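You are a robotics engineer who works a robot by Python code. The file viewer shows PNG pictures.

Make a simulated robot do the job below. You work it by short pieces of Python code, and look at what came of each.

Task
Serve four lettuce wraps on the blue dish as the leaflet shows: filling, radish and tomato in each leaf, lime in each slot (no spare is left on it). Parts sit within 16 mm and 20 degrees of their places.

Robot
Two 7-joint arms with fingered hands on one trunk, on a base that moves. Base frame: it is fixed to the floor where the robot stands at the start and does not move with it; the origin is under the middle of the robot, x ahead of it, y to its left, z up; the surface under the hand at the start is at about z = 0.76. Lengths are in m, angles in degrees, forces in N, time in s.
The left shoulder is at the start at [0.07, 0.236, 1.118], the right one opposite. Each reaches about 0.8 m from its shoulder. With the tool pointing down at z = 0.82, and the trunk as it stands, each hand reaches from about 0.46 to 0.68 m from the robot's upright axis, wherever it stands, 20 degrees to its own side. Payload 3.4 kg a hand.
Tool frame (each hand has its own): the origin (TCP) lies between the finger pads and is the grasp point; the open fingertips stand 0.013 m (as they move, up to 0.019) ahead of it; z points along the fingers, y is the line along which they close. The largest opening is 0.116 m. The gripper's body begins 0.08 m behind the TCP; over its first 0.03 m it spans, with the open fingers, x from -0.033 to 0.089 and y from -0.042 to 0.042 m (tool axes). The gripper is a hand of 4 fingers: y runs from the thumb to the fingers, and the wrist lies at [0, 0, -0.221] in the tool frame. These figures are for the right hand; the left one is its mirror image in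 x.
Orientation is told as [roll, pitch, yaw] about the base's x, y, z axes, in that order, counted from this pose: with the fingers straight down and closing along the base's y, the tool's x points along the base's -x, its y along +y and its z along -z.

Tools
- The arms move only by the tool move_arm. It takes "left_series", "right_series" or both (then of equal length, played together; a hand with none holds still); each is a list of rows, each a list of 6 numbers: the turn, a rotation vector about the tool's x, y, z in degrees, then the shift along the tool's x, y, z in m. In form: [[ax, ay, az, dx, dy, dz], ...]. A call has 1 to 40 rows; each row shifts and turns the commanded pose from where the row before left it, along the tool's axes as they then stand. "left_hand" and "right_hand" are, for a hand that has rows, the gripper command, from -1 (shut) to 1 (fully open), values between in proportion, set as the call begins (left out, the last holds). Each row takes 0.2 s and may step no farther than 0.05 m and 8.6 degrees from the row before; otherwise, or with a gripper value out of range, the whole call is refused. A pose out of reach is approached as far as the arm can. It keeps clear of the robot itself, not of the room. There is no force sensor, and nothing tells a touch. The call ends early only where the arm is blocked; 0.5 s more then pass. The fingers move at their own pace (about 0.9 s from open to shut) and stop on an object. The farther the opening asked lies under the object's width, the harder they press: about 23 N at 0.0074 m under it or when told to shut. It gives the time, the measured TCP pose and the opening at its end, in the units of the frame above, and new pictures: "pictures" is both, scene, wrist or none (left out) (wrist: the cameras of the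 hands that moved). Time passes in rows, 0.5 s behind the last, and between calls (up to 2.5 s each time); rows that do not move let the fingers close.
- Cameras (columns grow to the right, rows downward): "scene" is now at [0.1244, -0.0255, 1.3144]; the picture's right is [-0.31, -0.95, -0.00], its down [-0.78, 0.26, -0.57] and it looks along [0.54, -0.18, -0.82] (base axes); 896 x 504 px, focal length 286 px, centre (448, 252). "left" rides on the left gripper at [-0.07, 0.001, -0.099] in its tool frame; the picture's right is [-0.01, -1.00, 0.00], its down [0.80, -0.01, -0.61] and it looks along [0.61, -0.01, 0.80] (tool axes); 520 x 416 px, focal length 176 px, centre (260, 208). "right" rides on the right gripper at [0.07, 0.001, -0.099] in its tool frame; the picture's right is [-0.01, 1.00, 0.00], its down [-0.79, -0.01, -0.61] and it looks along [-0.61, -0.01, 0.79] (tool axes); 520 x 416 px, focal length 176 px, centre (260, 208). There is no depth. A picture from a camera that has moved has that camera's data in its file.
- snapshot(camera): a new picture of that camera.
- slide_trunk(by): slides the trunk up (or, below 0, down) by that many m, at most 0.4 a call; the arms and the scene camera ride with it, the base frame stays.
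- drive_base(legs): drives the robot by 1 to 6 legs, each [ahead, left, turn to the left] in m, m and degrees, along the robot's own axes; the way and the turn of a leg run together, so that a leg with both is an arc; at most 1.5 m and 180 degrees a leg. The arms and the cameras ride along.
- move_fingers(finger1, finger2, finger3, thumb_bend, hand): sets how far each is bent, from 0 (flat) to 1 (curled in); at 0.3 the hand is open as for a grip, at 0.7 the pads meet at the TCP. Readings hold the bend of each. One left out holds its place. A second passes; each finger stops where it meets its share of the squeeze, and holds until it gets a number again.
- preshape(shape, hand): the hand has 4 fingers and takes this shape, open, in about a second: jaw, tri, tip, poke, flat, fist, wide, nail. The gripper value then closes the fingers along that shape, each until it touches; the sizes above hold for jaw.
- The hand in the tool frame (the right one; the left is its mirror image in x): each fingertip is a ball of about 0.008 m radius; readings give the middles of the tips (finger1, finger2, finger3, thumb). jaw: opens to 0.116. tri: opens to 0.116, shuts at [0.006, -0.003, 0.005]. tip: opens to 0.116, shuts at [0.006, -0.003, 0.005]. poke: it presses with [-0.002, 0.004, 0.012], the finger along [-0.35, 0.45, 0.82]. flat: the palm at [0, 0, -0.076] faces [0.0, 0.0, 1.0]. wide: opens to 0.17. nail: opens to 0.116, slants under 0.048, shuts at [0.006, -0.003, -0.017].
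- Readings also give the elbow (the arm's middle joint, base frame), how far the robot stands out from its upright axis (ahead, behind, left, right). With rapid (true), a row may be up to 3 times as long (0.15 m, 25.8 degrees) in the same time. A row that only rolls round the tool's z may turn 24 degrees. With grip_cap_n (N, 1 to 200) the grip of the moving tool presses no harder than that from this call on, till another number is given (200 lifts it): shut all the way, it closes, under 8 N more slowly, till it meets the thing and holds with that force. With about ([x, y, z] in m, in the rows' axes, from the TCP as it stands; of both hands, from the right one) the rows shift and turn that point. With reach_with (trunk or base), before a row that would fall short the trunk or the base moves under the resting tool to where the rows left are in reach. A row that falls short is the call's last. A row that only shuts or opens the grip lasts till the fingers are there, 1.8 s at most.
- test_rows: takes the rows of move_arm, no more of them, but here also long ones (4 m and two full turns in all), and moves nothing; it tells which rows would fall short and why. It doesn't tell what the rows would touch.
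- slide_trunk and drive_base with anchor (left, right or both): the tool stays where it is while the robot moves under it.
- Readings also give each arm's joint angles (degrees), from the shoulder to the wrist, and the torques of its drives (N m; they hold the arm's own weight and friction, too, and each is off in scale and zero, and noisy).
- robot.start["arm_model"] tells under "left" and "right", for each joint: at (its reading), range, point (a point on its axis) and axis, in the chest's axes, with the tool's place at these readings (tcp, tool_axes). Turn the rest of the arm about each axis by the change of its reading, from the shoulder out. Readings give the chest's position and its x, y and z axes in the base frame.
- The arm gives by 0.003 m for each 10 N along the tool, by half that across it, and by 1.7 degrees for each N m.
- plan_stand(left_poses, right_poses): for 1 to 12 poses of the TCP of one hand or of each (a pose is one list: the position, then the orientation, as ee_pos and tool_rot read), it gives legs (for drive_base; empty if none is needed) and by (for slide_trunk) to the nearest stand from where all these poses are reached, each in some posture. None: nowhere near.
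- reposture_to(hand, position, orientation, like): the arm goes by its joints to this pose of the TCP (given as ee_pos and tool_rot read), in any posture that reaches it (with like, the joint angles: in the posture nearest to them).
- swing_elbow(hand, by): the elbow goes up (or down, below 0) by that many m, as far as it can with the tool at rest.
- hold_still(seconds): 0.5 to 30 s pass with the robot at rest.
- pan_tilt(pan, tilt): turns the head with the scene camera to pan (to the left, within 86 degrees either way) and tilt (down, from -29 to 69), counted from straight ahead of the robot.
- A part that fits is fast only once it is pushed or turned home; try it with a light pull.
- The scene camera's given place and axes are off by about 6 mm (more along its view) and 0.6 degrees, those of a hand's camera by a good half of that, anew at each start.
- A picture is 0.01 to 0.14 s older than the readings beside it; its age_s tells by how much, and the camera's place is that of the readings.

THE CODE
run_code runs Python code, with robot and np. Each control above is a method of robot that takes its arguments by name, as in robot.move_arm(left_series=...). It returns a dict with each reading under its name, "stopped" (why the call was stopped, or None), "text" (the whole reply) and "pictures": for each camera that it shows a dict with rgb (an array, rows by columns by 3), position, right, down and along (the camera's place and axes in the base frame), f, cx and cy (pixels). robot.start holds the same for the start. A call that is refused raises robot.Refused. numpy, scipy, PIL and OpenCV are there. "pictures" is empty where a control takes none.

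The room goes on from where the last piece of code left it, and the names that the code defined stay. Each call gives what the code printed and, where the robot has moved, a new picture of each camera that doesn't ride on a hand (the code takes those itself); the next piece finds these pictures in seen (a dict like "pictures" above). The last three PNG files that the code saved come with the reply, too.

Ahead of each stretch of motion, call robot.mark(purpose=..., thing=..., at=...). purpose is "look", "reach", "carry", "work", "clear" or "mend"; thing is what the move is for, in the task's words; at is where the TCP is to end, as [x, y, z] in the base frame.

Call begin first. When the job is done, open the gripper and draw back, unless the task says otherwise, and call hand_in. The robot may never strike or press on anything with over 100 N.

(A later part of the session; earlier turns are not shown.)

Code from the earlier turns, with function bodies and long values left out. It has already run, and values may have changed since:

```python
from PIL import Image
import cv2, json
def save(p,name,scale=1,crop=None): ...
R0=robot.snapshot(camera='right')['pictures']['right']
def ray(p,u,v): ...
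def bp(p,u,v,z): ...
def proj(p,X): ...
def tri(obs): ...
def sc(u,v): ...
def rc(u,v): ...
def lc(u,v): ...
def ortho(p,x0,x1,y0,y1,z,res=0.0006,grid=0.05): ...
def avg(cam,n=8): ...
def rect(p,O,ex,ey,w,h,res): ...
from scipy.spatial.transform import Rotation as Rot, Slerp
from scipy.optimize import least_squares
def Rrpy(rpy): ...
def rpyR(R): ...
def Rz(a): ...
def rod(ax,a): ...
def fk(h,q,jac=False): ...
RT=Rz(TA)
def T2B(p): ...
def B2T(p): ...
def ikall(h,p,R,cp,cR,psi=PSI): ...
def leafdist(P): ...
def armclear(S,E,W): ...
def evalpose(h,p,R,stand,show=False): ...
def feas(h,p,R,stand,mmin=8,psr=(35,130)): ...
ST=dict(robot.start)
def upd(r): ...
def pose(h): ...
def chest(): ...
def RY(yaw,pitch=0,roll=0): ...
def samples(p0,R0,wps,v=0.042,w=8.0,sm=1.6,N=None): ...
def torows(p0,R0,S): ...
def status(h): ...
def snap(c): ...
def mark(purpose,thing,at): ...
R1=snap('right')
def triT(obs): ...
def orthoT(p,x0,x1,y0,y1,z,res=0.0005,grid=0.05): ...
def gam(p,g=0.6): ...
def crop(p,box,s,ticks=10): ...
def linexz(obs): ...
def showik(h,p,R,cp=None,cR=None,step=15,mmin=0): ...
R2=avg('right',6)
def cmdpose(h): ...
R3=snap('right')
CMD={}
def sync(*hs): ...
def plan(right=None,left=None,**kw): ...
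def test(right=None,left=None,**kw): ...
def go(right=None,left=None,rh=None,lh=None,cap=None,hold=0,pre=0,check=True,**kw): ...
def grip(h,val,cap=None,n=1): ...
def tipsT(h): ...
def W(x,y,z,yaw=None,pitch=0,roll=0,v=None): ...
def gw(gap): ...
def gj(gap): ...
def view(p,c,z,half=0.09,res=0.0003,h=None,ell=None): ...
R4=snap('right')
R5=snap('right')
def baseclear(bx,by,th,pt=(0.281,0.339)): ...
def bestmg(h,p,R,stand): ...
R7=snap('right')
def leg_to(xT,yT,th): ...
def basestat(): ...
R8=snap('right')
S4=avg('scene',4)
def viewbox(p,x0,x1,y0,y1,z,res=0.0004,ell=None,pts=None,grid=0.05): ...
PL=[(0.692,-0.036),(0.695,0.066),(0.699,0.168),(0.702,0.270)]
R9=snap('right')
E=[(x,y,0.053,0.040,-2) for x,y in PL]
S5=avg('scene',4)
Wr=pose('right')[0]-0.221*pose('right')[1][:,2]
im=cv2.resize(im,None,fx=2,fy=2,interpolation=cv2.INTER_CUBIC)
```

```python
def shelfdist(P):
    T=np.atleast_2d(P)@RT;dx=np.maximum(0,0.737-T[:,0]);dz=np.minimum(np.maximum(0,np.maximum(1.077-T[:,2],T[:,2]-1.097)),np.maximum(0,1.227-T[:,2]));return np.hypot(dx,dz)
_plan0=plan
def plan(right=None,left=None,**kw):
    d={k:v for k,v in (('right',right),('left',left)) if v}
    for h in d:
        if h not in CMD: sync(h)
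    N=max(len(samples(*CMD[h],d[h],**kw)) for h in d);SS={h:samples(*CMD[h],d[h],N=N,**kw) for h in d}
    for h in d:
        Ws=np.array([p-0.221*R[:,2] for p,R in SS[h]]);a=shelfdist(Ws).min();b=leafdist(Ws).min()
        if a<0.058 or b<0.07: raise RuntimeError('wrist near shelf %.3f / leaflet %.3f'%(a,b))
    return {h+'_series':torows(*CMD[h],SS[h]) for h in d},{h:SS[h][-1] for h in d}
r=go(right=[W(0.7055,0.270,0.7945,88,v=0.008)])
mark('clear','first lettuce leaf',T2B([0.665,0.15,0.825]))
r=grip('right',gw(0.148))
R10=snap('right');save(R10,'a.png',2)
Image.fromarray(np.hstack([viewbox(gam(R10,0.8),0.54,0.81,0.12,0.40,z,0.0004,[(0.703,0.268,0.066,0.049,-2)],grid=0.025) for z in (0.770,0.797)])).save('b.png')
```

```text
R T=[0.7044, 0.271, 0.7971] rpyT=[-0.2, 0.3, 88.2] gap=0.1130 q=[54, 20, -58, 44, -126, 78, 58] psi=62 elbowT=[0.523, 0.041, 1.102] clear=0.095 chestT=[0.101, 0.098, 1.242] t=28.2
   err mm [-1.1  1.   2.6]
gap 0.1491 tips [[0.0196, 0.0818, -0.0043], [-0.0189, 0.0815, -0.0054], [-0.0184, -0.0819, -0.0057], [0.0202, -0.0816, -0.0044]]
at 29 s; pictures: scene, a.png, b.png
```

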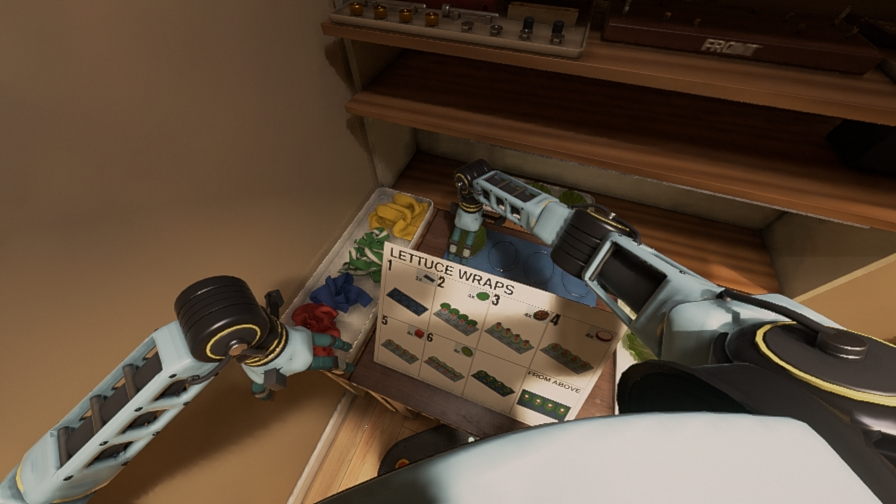

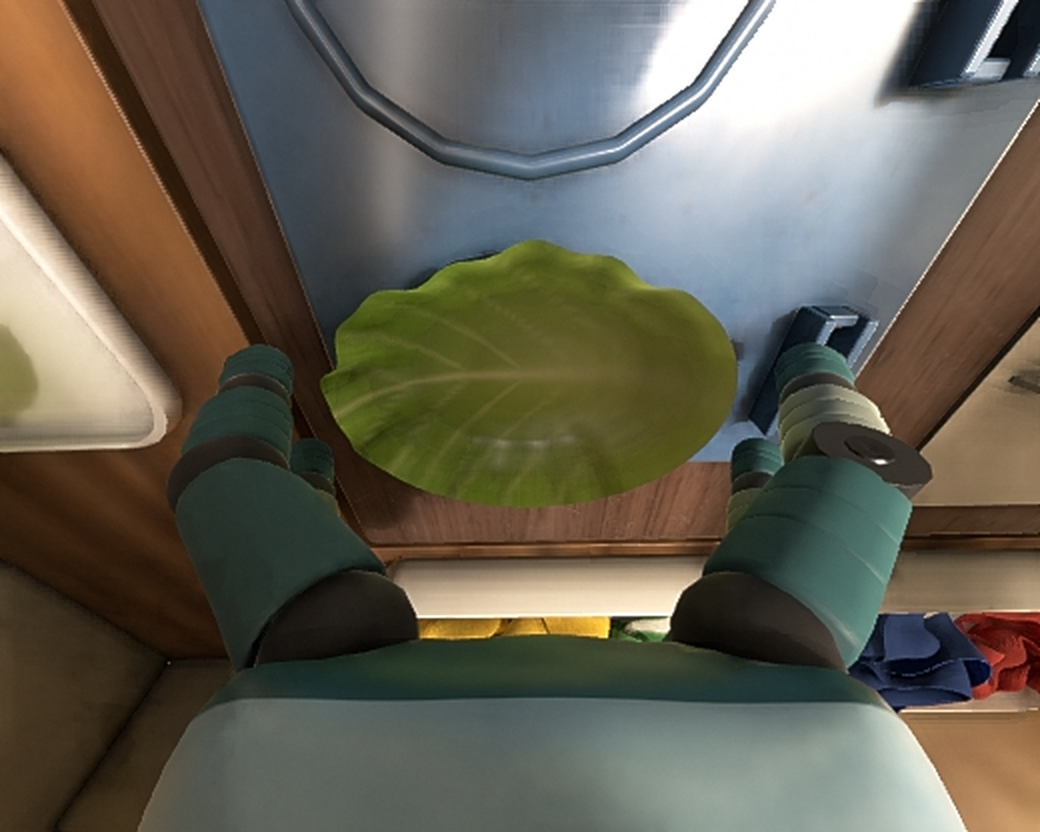

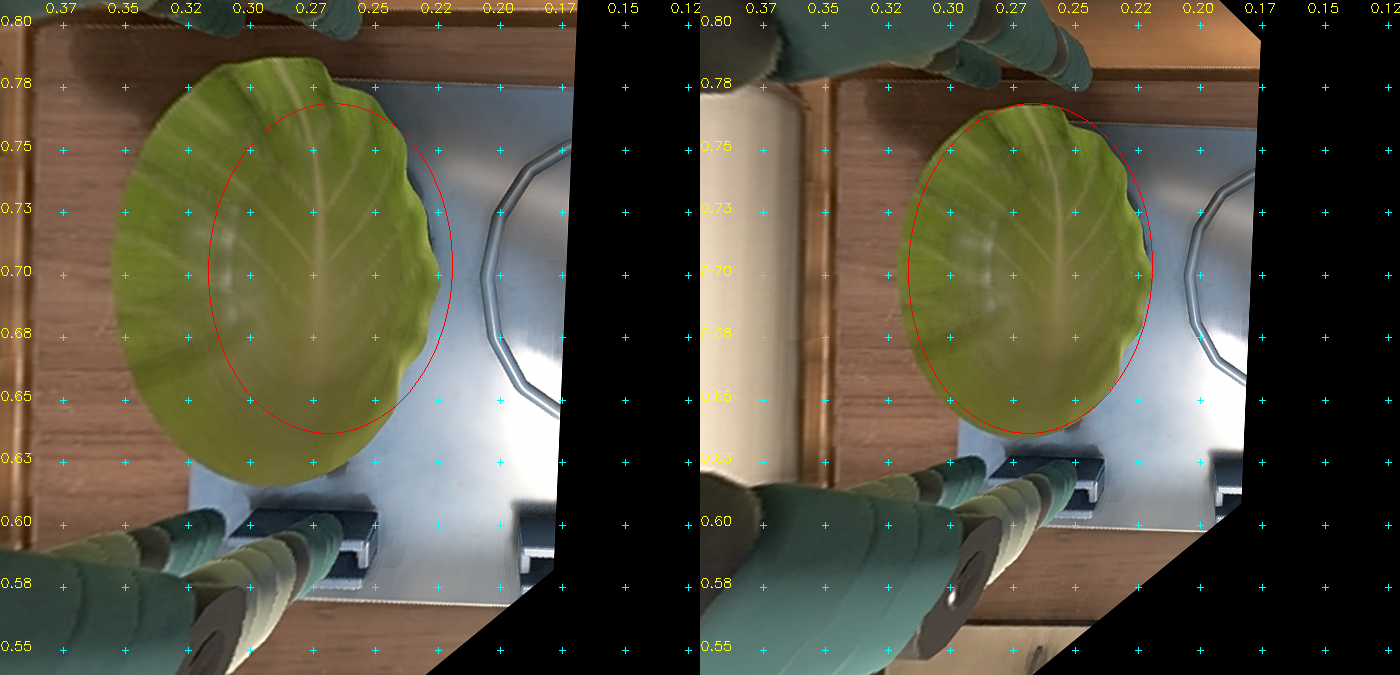

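```python
status('right')
mark('reach','second lettuce leaf',T2B([0.671,-0.222,0.788]))
r=go(right=[W(0.704,0.215,0.808,88,v=0.03),W(0.665,0.14,0.826,100),W(0.655,-0.12,0.832,160),W(0.668,-0.222,0.828,180)])
R11=snap('right');save(R11,'a.png',2)
Image.fromarray(view(R11,(0.671,-0.222),0.792,0.1,0.00025,'right',[(0.671,-0.222,0.049,0.066,0)])).save('b.png')
```

```text
R T=[0.706, 0.2718, 0.7937] rpyT=[-0.2, 0.3, 88.2] gap=0.1491 q=[54, 20, -58, 43, -126, 77, 58] psi=62 elbowT=[0.523, 0.041, 1.102] clear=0.095 chestT=[0.102, 0.098, 1.242] t=29.4
R T=[0.6671, -0.2213, 0.8276] rpyT=[-0.1, -0.1, 179.9] gap=0.1496 q=[18, 103, -71, 90, -70, 39, -71] psi=140 elbowT=[0.469, -0.258, 1.281] clear=0.248 chestT=[0.102, 0.096, 1.242] t=33.2
   err mm [-0.9  0.7 -0.4]
at 33 s; pictures: scene, a.png, b.png
```

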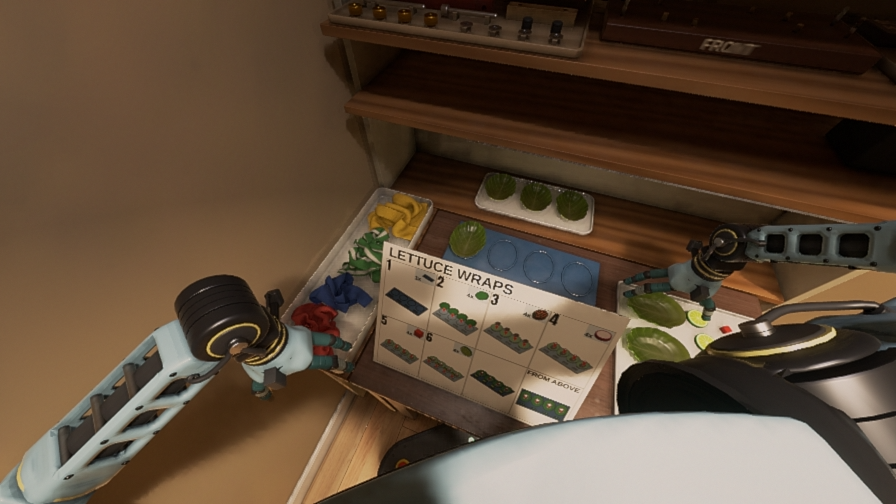

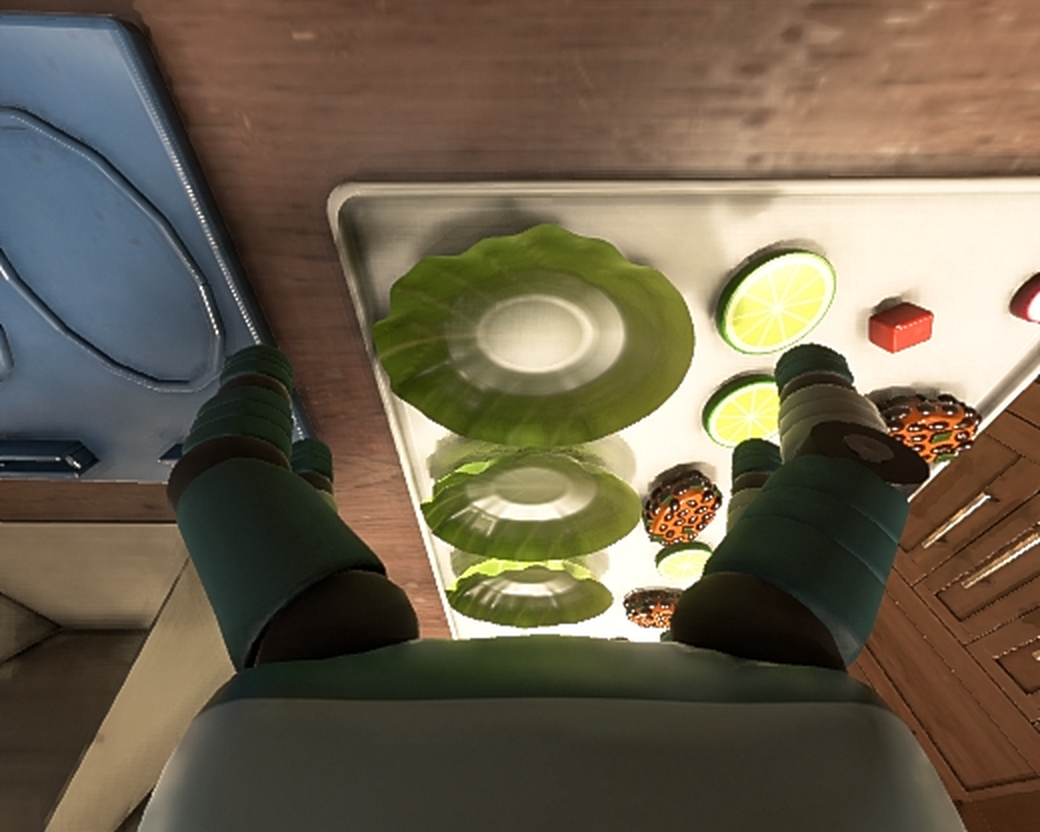

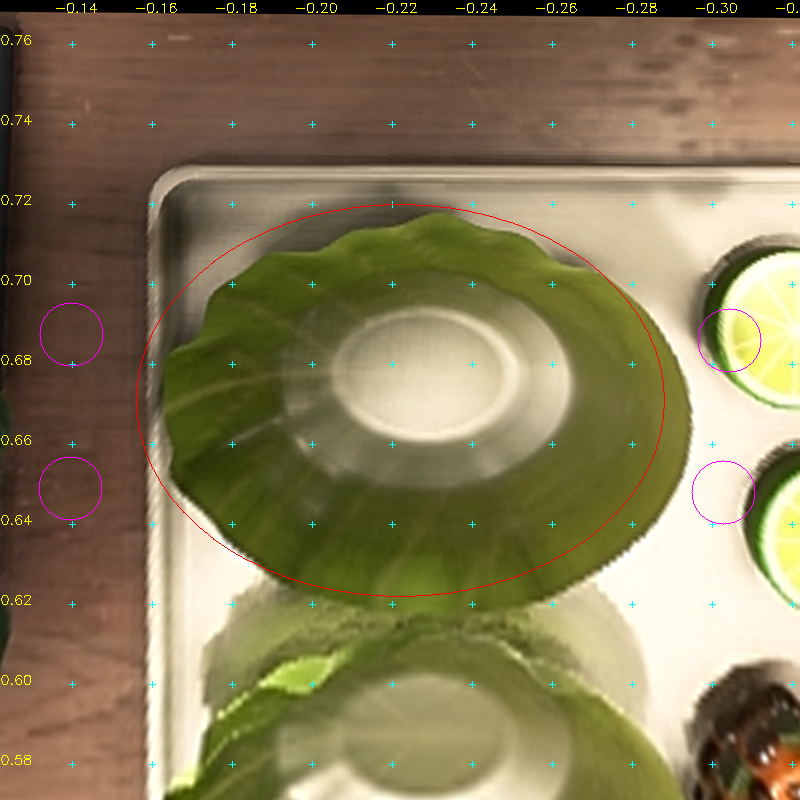

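```python
def patch(p,u,v,half=14,s=10,g=1.0):
    u0,v0=int(round(u))-half,int(round(v))-half
    return crop(gam(p,g),(u0,v0,u0+2*half,v0+2*half),s,5)
obs0=[('R0',542,201),('R0',556,371),('R0',541,467),('R0',542,498),('R1',537,187),('R1',548,326),('R1',537,415),('R1',539,443),('R4',142,288),('R5',39,326),('R11',777,309),('R11',754,414),('R11',684,562),('R2',45,555),('R4',277,245),('R5',203,271),('R1',598,178),('R0',626,188)]
G=globals();ims=[patch(G[n],u/2,v/2,14,10,1.6) for n,u,v in obs0]
Image.fromarray(np.vstack([np.hstack(ims[i:i+6]) for i in (0,6,12)])).save('a.png')
ims=[patch(R1,u/2,v/2,24,8,0.7) for u,v in ((325,360),(362,445),(702,445),(740,360))]+[patch(R11,u/2,v/2,24,8,0.7) for u,v in ((256,375),(311,460),(756,460),(812,375))]
Image.fromarray(np.vstack([np.hstack(ims[:4]),np.hstack(ims[4:])])).save('b.png')
print(ST['right_fingertips'])
p,R=pose('right');print(R.T@(R11['position']-p),R.T@R11['right'],R.T@R11['down'],R.T@R11['along'])
```

```text
[[0.0189, 0.0829, -0.0051], [-0.0189, 0.0815, -0.0054], [-0.0184, -0.0819, -0.0057], [0.0202, -0.0816, -0.0044]]
[ 0.07060045  0.00122786 -0.09682566] [-5.96602313e-03  9.99896446e-01 -9.34735150e-04] [-0.79673114 -0.0053107  -0.60430201] [-0.60429918 -0.00283452  0.79676207]
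at 33 s; pictures: a.png, b.png
```

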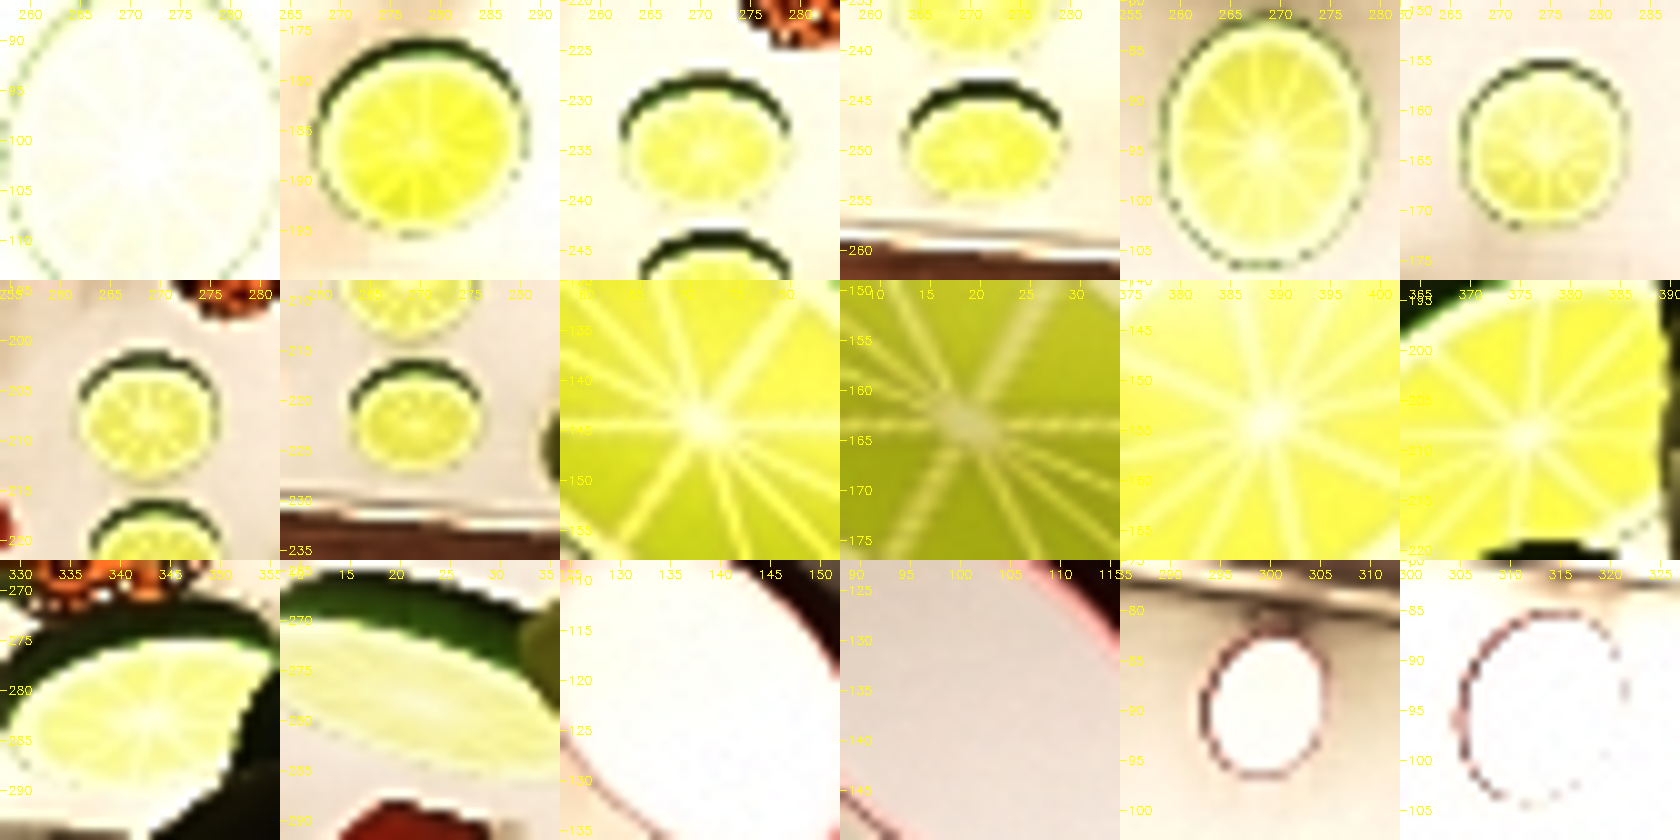

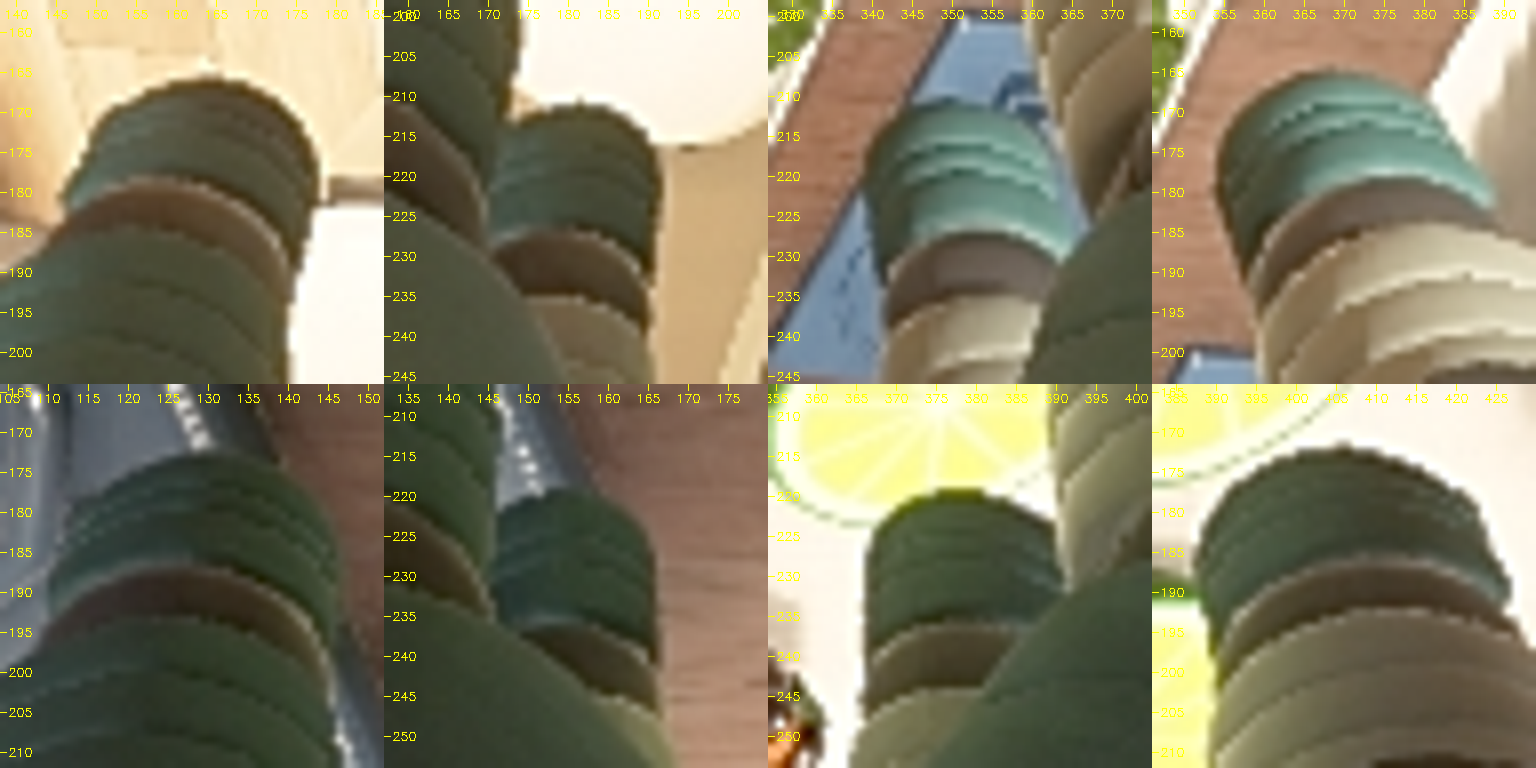

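```python
print(robot.snapshot(camera='right')['text'])
def corr(p,x):
    """x: shift (right,down,along) m and rotvec (deg) in camera axes"""
    C=np.stack([p['right'],p['down'],p['along']],1);U,_,Vt=np.linalg.svd(C);C=U@Vt;C2=C@Rot.from_rotvec(np.radians(x[3:6])).as_matrix()
    q=dict(p);q['position']=p['position']+C@x[:3];q['right'],q['down'],q['along']=C2.T;return q
OB=[(R0,0,270.8,100.5),(R0,1,277.8,186.4),(R0,2,270.5,235),(R0,3,270.8,250),(R1,0,268.3,94.3),(R1,1,274.3,163.8),(R1,2,268.7,208.2),(R1,3,269.4,222.2),(R4,0,71.3,144.4),(R5,0,19.0,163.5),(R11,3,388.6,154.3),(R11,2,375.3,208.6),(R11,1,342.5,283.2),(R2,1,21.7,278.7),(R4,4,138.5,122.5),(R5,4,101.5,135.5),(R1,4,299.3,89.5),(R0,4,313.7,94.8)]
def tcpcam(p,tcp,R):
    q=dict(p);q['position']=R.T@(p['position']-tcp)
    for k in('right','down','along'): q[k]=R.T@p[k]
    return q
for p,tcp,rot in ((R0,[0.3064,-0.4395,1.0031],[0,0,-0.2]),(R1,[0.3054,-0.4406,1.1241],[0.1,0,-0.2]),(R3,[0.2802,-0.0292,0.8199],[-0.2,0,-4.1])):
    q=tcpcam(p,np.array(tcp),Rrpy(rot));print(q['position'].round(4),q['right'].round(4),q['along'].round(4))
NOM=dict(position=np.array([0.07,0.001,-0.099]),right=np.array([-0.008,1,0.0]),down=np.array([-0.795,-0.0065,-0.6065]),along=np.array([-0.6065,-0.005,0.795]),f=175.5,cx=260.,cy=208.)
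SIL=[([0.0192,-0.0668,0.0058],[(163.5,166),(178,179),(174.5,170.5)]),([-0.019,-0.0668,0.0054],[(181,211),(192,221)]),([-0.0186,0.0662,0.0055],[(349.5,210.5),(339,220.5)]),([0.0192,0.066,0.005],[(368,165),(354,178),(358,168.5)]),
 ([0.0202,-0.0816,-0.0044],[(129.5,172.5),(146.3,188)]),([-0.0184,-0.0819,-0.0057],[(155,219),(166,230)]),([-0.0189,0.0815,-0.0054],[(377.5,219),(366,229)]),([0.0189,0.0829,-0.0051],[(405.5,172),(387.5,186)])]
def resid(x,show=False,ws=1):
    r=[]
    for p,i,u,v in OB:
        X=T2B([x[9+2*i],x[10+2*i],x[7] if i<4 else x[8]]);r+=list((proj(corr(p,x[:6]),X)-[u,v])/0.7)
    c=corr(NOM,x[:6])
    for t,uvs in SIL:
        for u,v in uvs:
            d=ray(c,u,v);w=np.array(t)-c['position'];r.append(ws*(np.linalg.norm(w-(w@d)*d)-x[6])/0.0007)
    r+=list(x[:3]/0.004)+list(x[3:6]/0.5)+[(x[6]-0.008)/0.001]
    return np.array(r)
x0=np.r_[np.zeros(6),0.008,0.77,0.768,0.32,-0.385,0.475,-0.345,0.625,-0.338,0.688,-0.325,0.302,-0.318]
for ws in (0,1):
    s=least_squares(resid,x0,kwargs=dict(ws=ws),x_scale=np.r_[[0.001]*3,[0.3]*3,[0.001]*13]);print(s.x.round(4));print(s.fun.round(1))
CALR=s.x[:6]
```

```text
taken
[ 0.0725 -0.0006 -0.0988] [-6.500e-03  9.999e-01  3.000e-04] [-0.6062 -0.0042  0.7953]
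[ 0.0708  0.0006 -0.0981] [-6.700e-03  9.999e-01  2.000e-04] [-0.6056 -0.0043  0.7958]
[ 0.0704 -0.0014 -0.0985] [-0.0091  1.      0.0015] [-0.6052 -0.0068  0.7959]
[-0.0041 -0.0025 -0.0016 -0.2445  0.0967 -0.0458  0.008   0.774   0.7725
  0.3196 -0.3887  0.472  -0.3503  0.6241 -0.3425  0.684  -0.3308  0.3026
 -0.3241]
[ 0.4  1.8 -0.3 -0.5 -0.3  0.5  0.4  0.1 -0.5  0.  -0.7 -1.  -0.5 -0.4
 -0.4 -0.3  3.3  0.5 -2.7 -0.7  0.  -0.  -0.3 -0.1  0.4  0.1  1.  -0.1
  2.7  0.2 -1.6 -0.  -0.2 -0.6 -0.9  0.1 -0.   0.  -0.  -0.   0.  -0.
 -0.  -0.  -0.  -0.  -0.  -0.  -0.  -0.  -0.  -0.  -0.  -0.  -1.  -0.6
 -0.4 -0.5  0.2 -0.1  0. ]
[-0.0053 -0.0027 -0.0021 -0.2791  0.2288 -0.0623  0.0072  0.774   0.773
  0.3195 -0.3894  0.4719 -0.3503  0.6242 -0.3422  0.6844 -0.3303  0.3023
 -0.3247]
[ 0.3  1.8 -0.1 -0.6 -0.1  0.5  0.6  0.2 -0.7 -0.1 -0.7 -1.  -0.5 -0.4
 -0.3 -0.2  3.3  0.4 -2.5 -0.7  0.1  0.  -0.2 -0.   0.5  0.   0.9 -0.1
  2.7  0.1 -1.6  0.  -0.3 -0.7 -0.8  0.1 -0.4  0.4 -0.3  0.3  0.9 -0.7
  0.4 -0.1  0.3  0.4 -0.9 -0.5  1.2 -0.5  0.3 -1.5  0.2  0.1 -1.3 -0.7
 -0.5 -0.6  0.5 -0.1 -0.8]
at 33 s; pictures: none, as the robot has not moved
```

```python
NOM.update(right=np.array([-0.0072,1,0.0]),down=np.array([-0.7955,-0.0057,-0.606]),along=np.array([-0.606,-0.0044,0.7955]))
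CAL={'right':CALR};NOMS={'right':NOM}
def camat(h,tcp,R,rgb):
    c=corr(NOMS[h],CAL[h]);q=dict(c);q['position']=tcp+R@c['position']
    for k in('right','down','along'): q[k]=R@c[k]
    q['rgb']=rgb;return q
LOG=[]
def look(h='right',n=1):
    """hand picture, posed by the commanded pose and the fitted mount"""
    raw=snap(h) if n==1 else avg(h,n)
    if h not in CMD: sync(h)
    q=camat(h,*CMD[h],raw['rgb']);q['raw']=raw;q['cmd']=CMD[h];q['meas']=pose(h);q['tips']=np.array(ST[h+'_fingertips']);LOG.append(q)
    print('cam place - cmd, mm',(1000*B2T(corr(raw,CAL[h])['position']-q['position'])).round(1));return q
R11c=look()
Image.fromarray(view(R11c,(0.668,-0.225),0.795,0.1,0.00025,'right',[(0.668,-0.225,0.049,0.066,0)])).save('b.png')
Image.fromarray(np.hstack([viewbox(corr(p,CALR),0.28,0.74,-0.32,-0.12,0.795,0.0005,[(x,-0.225,0.049,0.066,0) for x in (0.342,0.45,0.559,0.668)],grid=0.025) for p in (R1,R4,R8,R11)])).save('a.png')
```

```text
cam place - cmd, mm [-0.1  0.2 -2.7]
at 33 s; pictures: b.png, a.png
```

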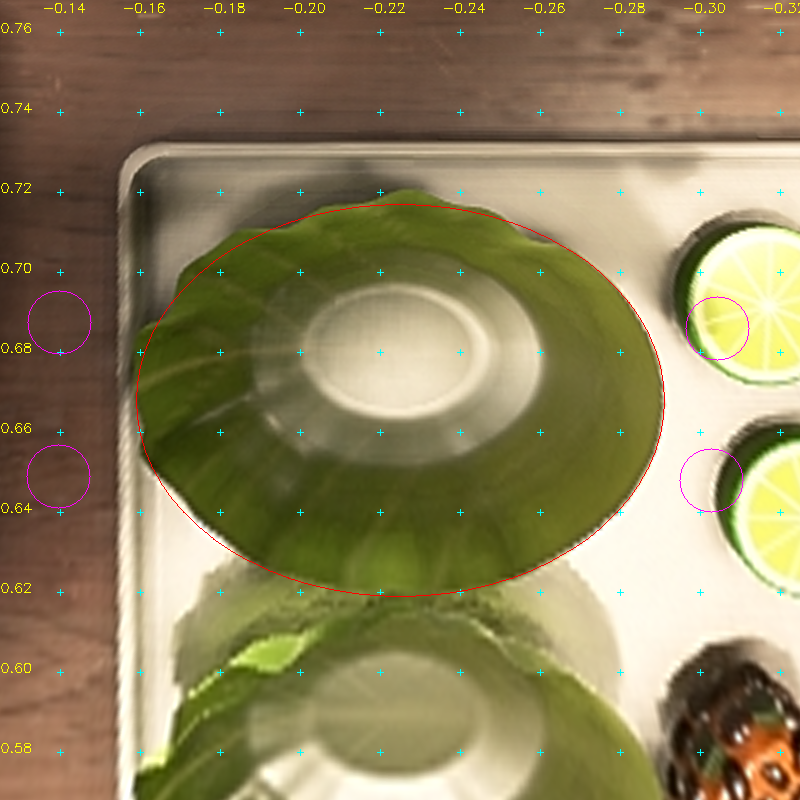

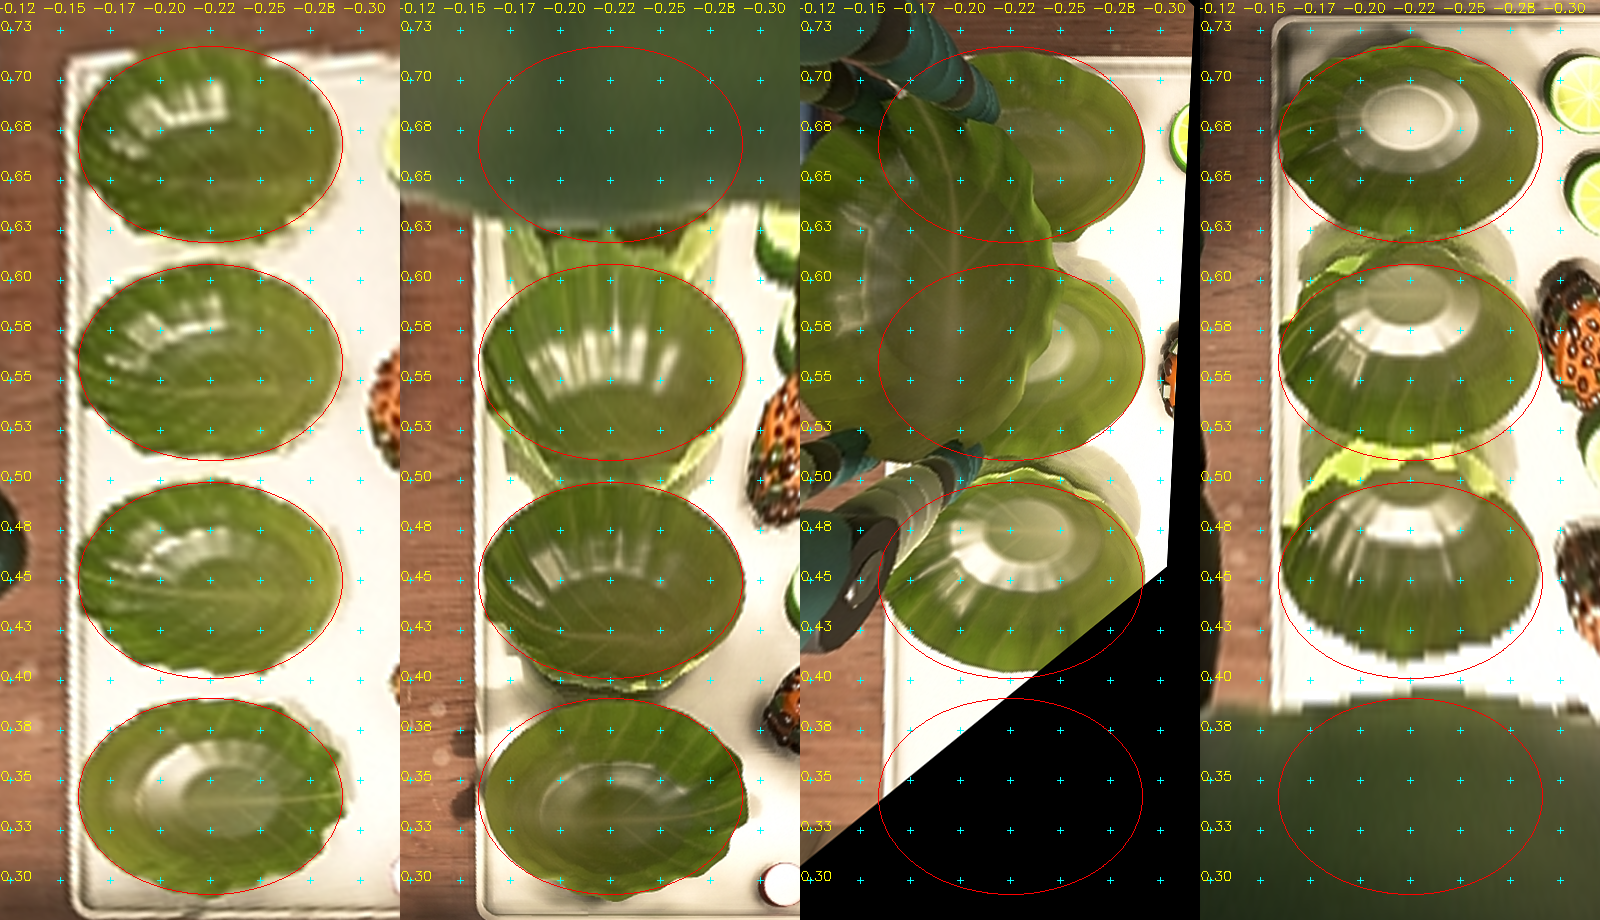

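```python
r=go(right=[W(0.6685,-0.2245,0.789,180,v=0.02)])
r=grip('right',gw(0.114),cap=5)
mark('carry','second lettuce leaf',T2B([0.702,0.167,0.797]))
r=go(right=[W(0.6685,-0.2245,0.81,180,v=0.015),W(0.664,-0.21,0.832,175,v=0.025),W(0.66,0.04,0.828,100),W(0.68,0.13,0.818,88),W(0.70,0.167,0.806,88,v=0.025)])
q=look();save(q,'a.png',2)
E=[(0.7055-0.0035*i,0.268-0.1015*i,0.053,0.040,-2) for i in range(4)]
Image.fromarray(np.hstack([viewbox(gam(q,0.8),0.54,0.81,0.04,0.34,0.774,0.0004,E,grid=0.025),viewbox(gam(q,0.8),0.54,0.81,0.04,0.34,0.812,0.0004,[(0.70,0.167,0.062,0.049,-2)],grid=0.025)])).save('b.png')
```

```text
R T=[0.6685, -0.2243, 0.7886] rpyT=[0.0, -0.2, 179.9] gap=0.1496 q=[16, 97, -72, 84, -71, 37, -72] psi=140 elbowT=[0.479, -0.253, 1.248] clear=0.239 chestT=[0.102, 0.096, 1.242] t=34.5
   err mm [ 0.   0.2 -0.4]
gap 0.1174 tips [[0.0186, 0.0683, 0.003], [-0.0191, 0.0692, 0.0026], [-0.0193, -0.066, 0.005], [0.02, -0.066, 0.0046]] 
R T=[0.6991, 0.1684, 0.8059] rpyT=[0.0, -0.1, 88.1] gap=0.1134 q=[43, 44, -55, 74, -121, 80, 63] psi=70 elbowT=[0.534, -0.081, 1.096] clear=0.102 chestT=[0.103, 0.097, 1.243] t=39.8
   err mm [-0.9  1.4 -0.1]
cam place - cmd, mm [-1.  -1.2 -1. ]
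at 40 s; pictures: scene, a.png, b.png
```

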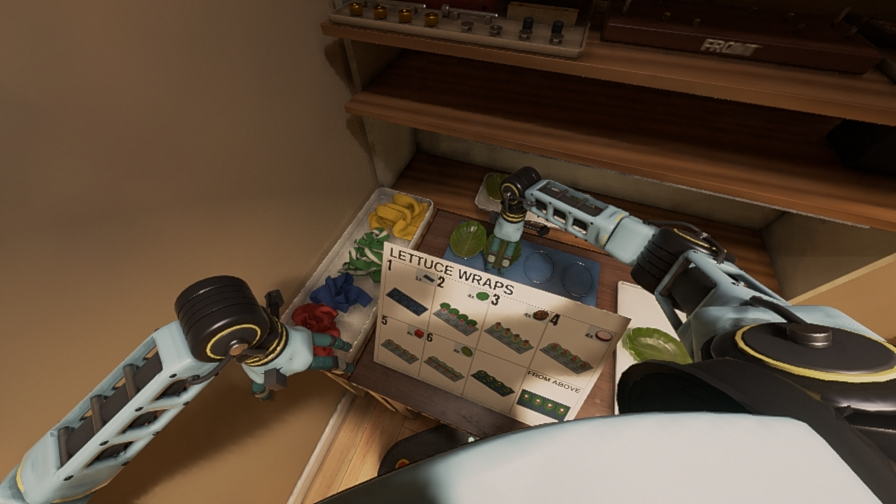

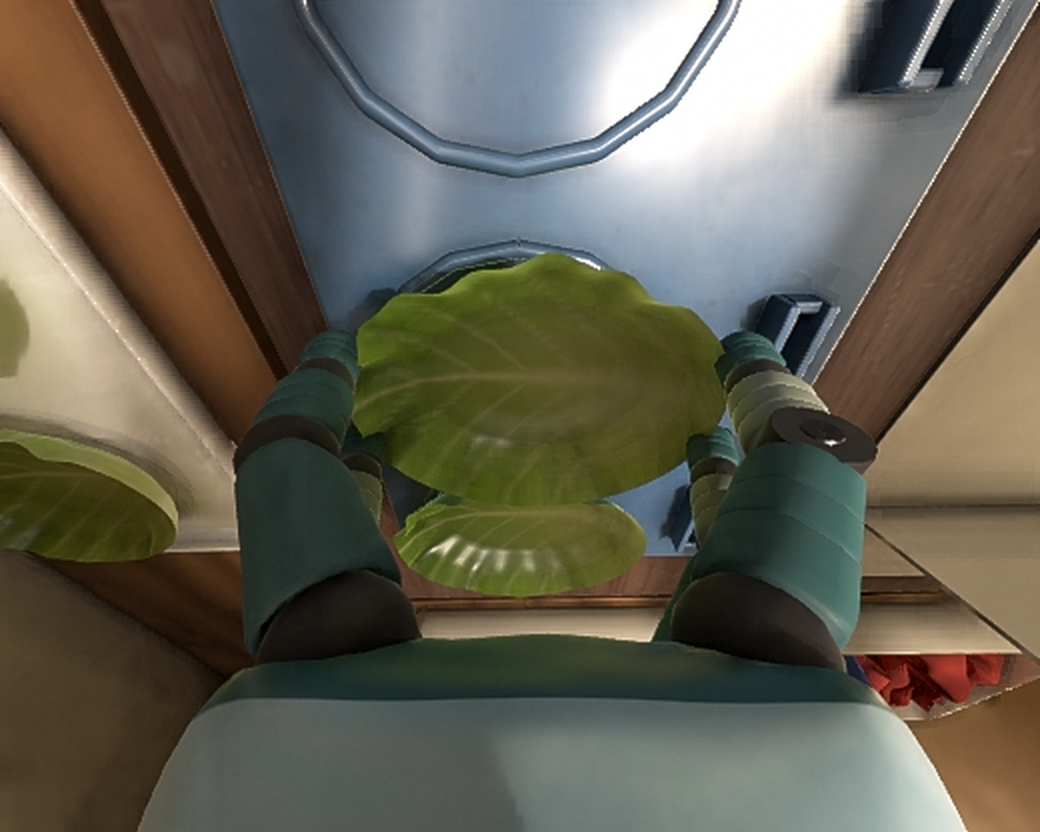

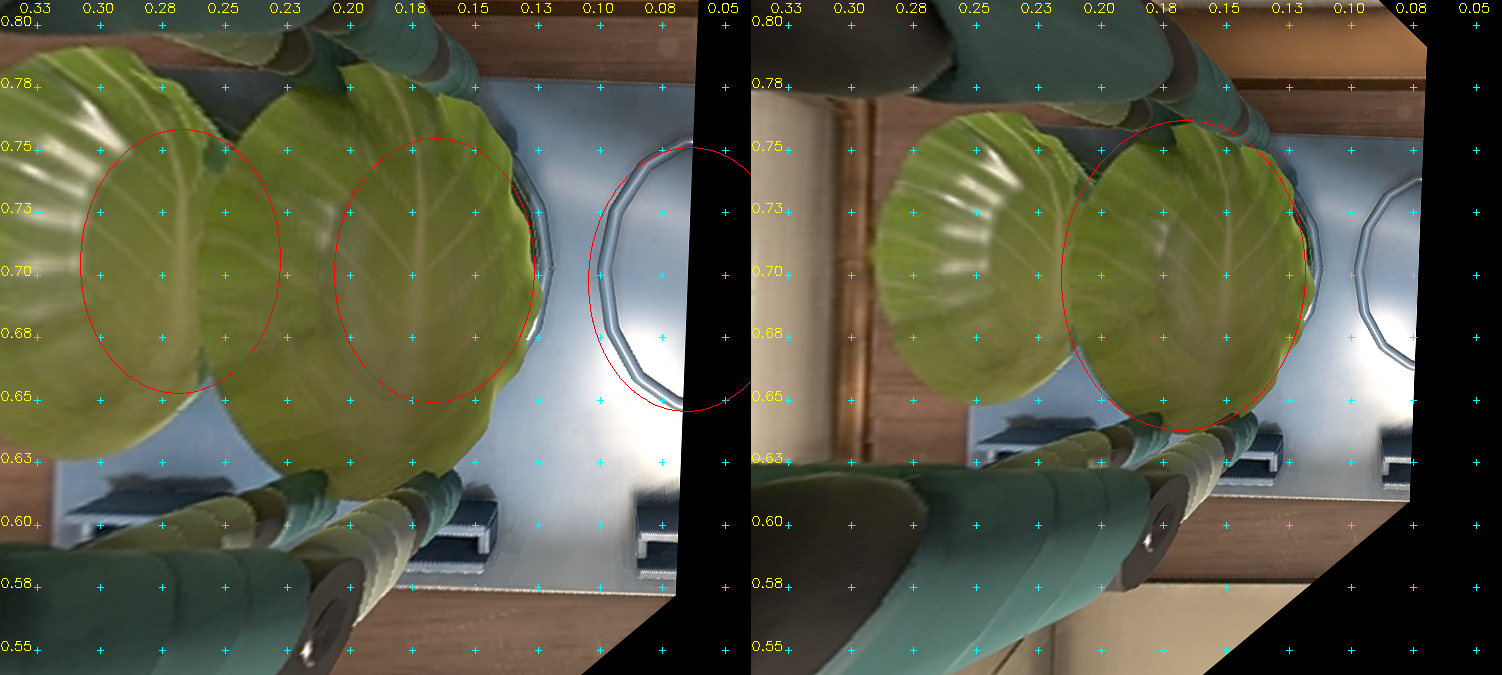

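```python
PL=[(0.6965,-0.042),(0.700,0.0595),(0.7025,0.161),(0.7055,0.2625)]
r=go(right=[W(0.7035,0.162,0.7975,88,v=0.008)])
mark('clear','second lettuce leaf',T2B([0.665,0.04,0.826]))
r=grip('right',gw(0.142))
q1=look()
mark('reach','third lettuce leaf',T2B([0.559,-0.223,0.79]))
r=go(right=[W(0.702,0.11,0.809,88,v=0.03),W(0.665,0.04,0.826,105),W(0.63,-0.16,0.83,160),W(0.559,-0.224,0.826,180)])
q=look();save(q,'a.png',2)
Image.fromarray(np.hstack([viewbox(gam(q1,0.8),0.60,0.80,0.06,0.32,0.803,0.00035,[(x,y,0.066,0.049,-2) for x,y in PL],grid=0.02)[:571],view(q,(0.559,-0.225),0.795,0.1,0.00035,'right',[(0.559,-0.225,0.049,0.066,0)])[:571]])).save('b.png')
```

```text
R T=[0.7032, 0.1625, 0.7977] rpyT=[0.0, -0.2, 88.1] gap=0.1136 q=[42, 43, -55, 72, -121, 78, 62] psi=70 elbowT=[0.533, -0.078, 1.092] clear=0.098 chestT=[0.103, 0.097, 1.243] t=41.1
   err mm [-0.3  0.5  0.2]
gap 0.1416 tips [[0.0192, 0.0786, -0.0028], [-0.0188, 0.0795, -0.0044], [-0.019, -0.0789, -0.0029], [0.0199, -0.079, -0.0038]] 
cam place - cmd, mm [-0.6 -0.3 -0.7]
R T=[0.5589, -0.2241, 0.8275] rpyT=[-0.3, 0.2, -179.9] gap=0.1419 q=[12, 115, -82, 113, -80, 19, -58] psi=157 elbowT=[0.451, -0.255, 1.333] clear=0.199 chestT=[0.102, 0.096, 1.242] t=45.7
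   err mm [-0.1 -0.1  1.5]
cam place - cmd, mm [ 0.2 -0.9 -0.9]
at 46 s; pictures: scene, a.png, b.png
```

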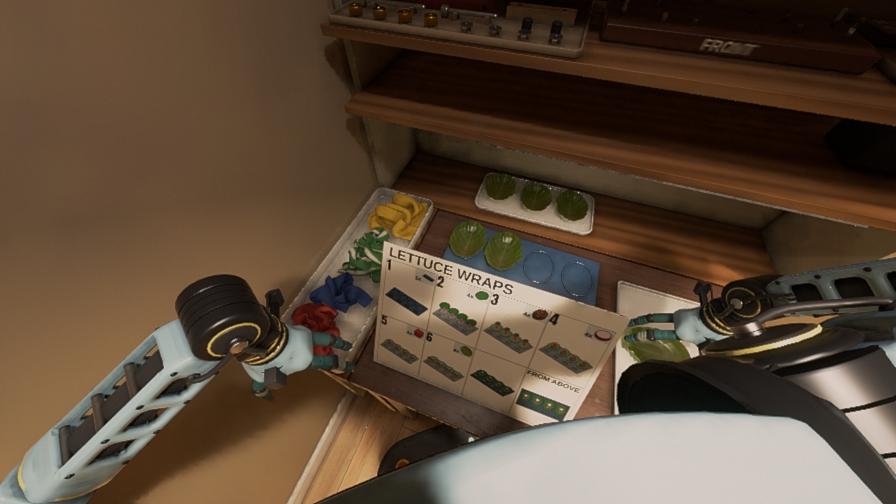

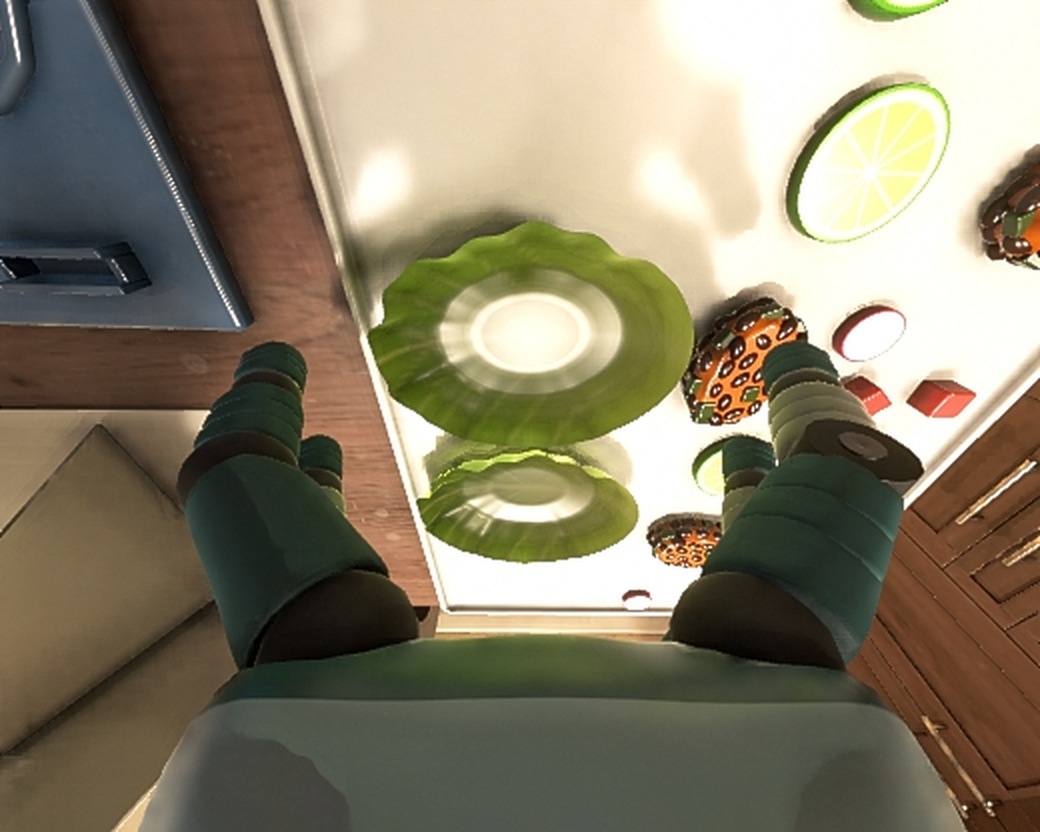

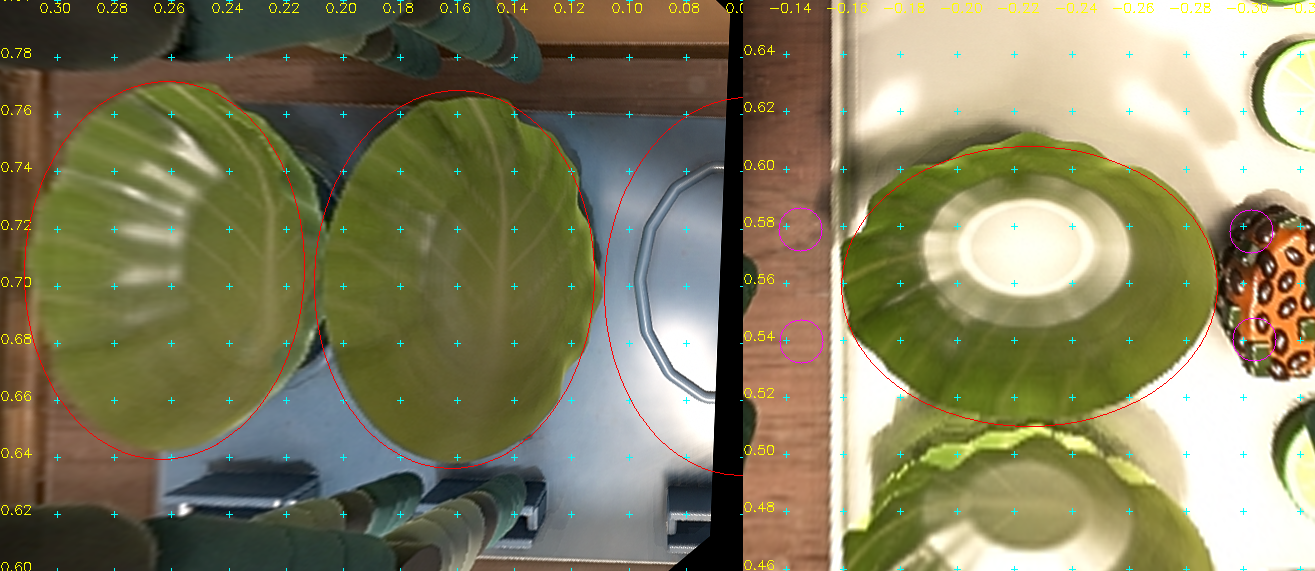

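```python
r=go(right=[W(0.560,-0.223,0.7905,180,v=0.02)])
r=grip('right',gw(0.114),cap=5)
mark('carry','third lettuce leaf',T2B([0.70,0.0595,0.799]))
r=go(right=[W(0.560,-0.223,0.81,180,v=0.015),W(0.575,-0.215,0.832,175,v=0.025),W(0.645,-0.13,0.83,125),W(0.675,0.02,0.82,88),W(0.699,0.0595,0.808,88,v=0.025)])
q=look();save(q,'a.png',2)
E=[(x,y,0.053,0.0405,-2) for x,y in PL]
Image.fromarray(np.hstack([viewbox(gam(q,0.8),0.54,0.81,-0.07,0.23,0.774,0.0004,E,grid=0.025),viewbox(gam(q,0.8),0.54,0.81,-0.07,0.23,0.8125,0.0004,[(0.699,0.0595,0.062,0.049,-2)],grid=0.025)])).save('b.png')
```

```text
R T=[0.5608, -0.2213, 0.7904] rpyT=[-0.3, 0.1, 180.0] gap=0.1419 q=[10, 108, -81, 108, -86, 18, -53] psi=157 elbowT=[0.464, -0.259, 1.3] clear=0.194 chestT=[0.102, 0.096, 1.242] t=47.1
   err mm [ 0.8  1.7 -0.1]
gap 0.1141 tips [[0.019, 0.0673, 0.0042], [-0.0184, 0.0679, 0.0029], [-0.0188, -0.0683, 0.0031], [0.0187, -0.0664, 0.0039]] 
R T=[0.6985, 0.06, 0.8076] rpyT=[0.1, -0.2, 88.4] gap=0.1139 q=[30, 62, -49, 87, -114, 74, 58] psi=82 elbowT=[0.515, -0.166, 1.126] clear=0.133 chestT=[0.102, 0.096, 1.243] t=52.6
   err mm [-0.5  0.5 -0.4]
cam place - cmd, mm [-0.5 -0.1 -0.7]
at 53 s; pictures: scene, a.png, b.png
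```

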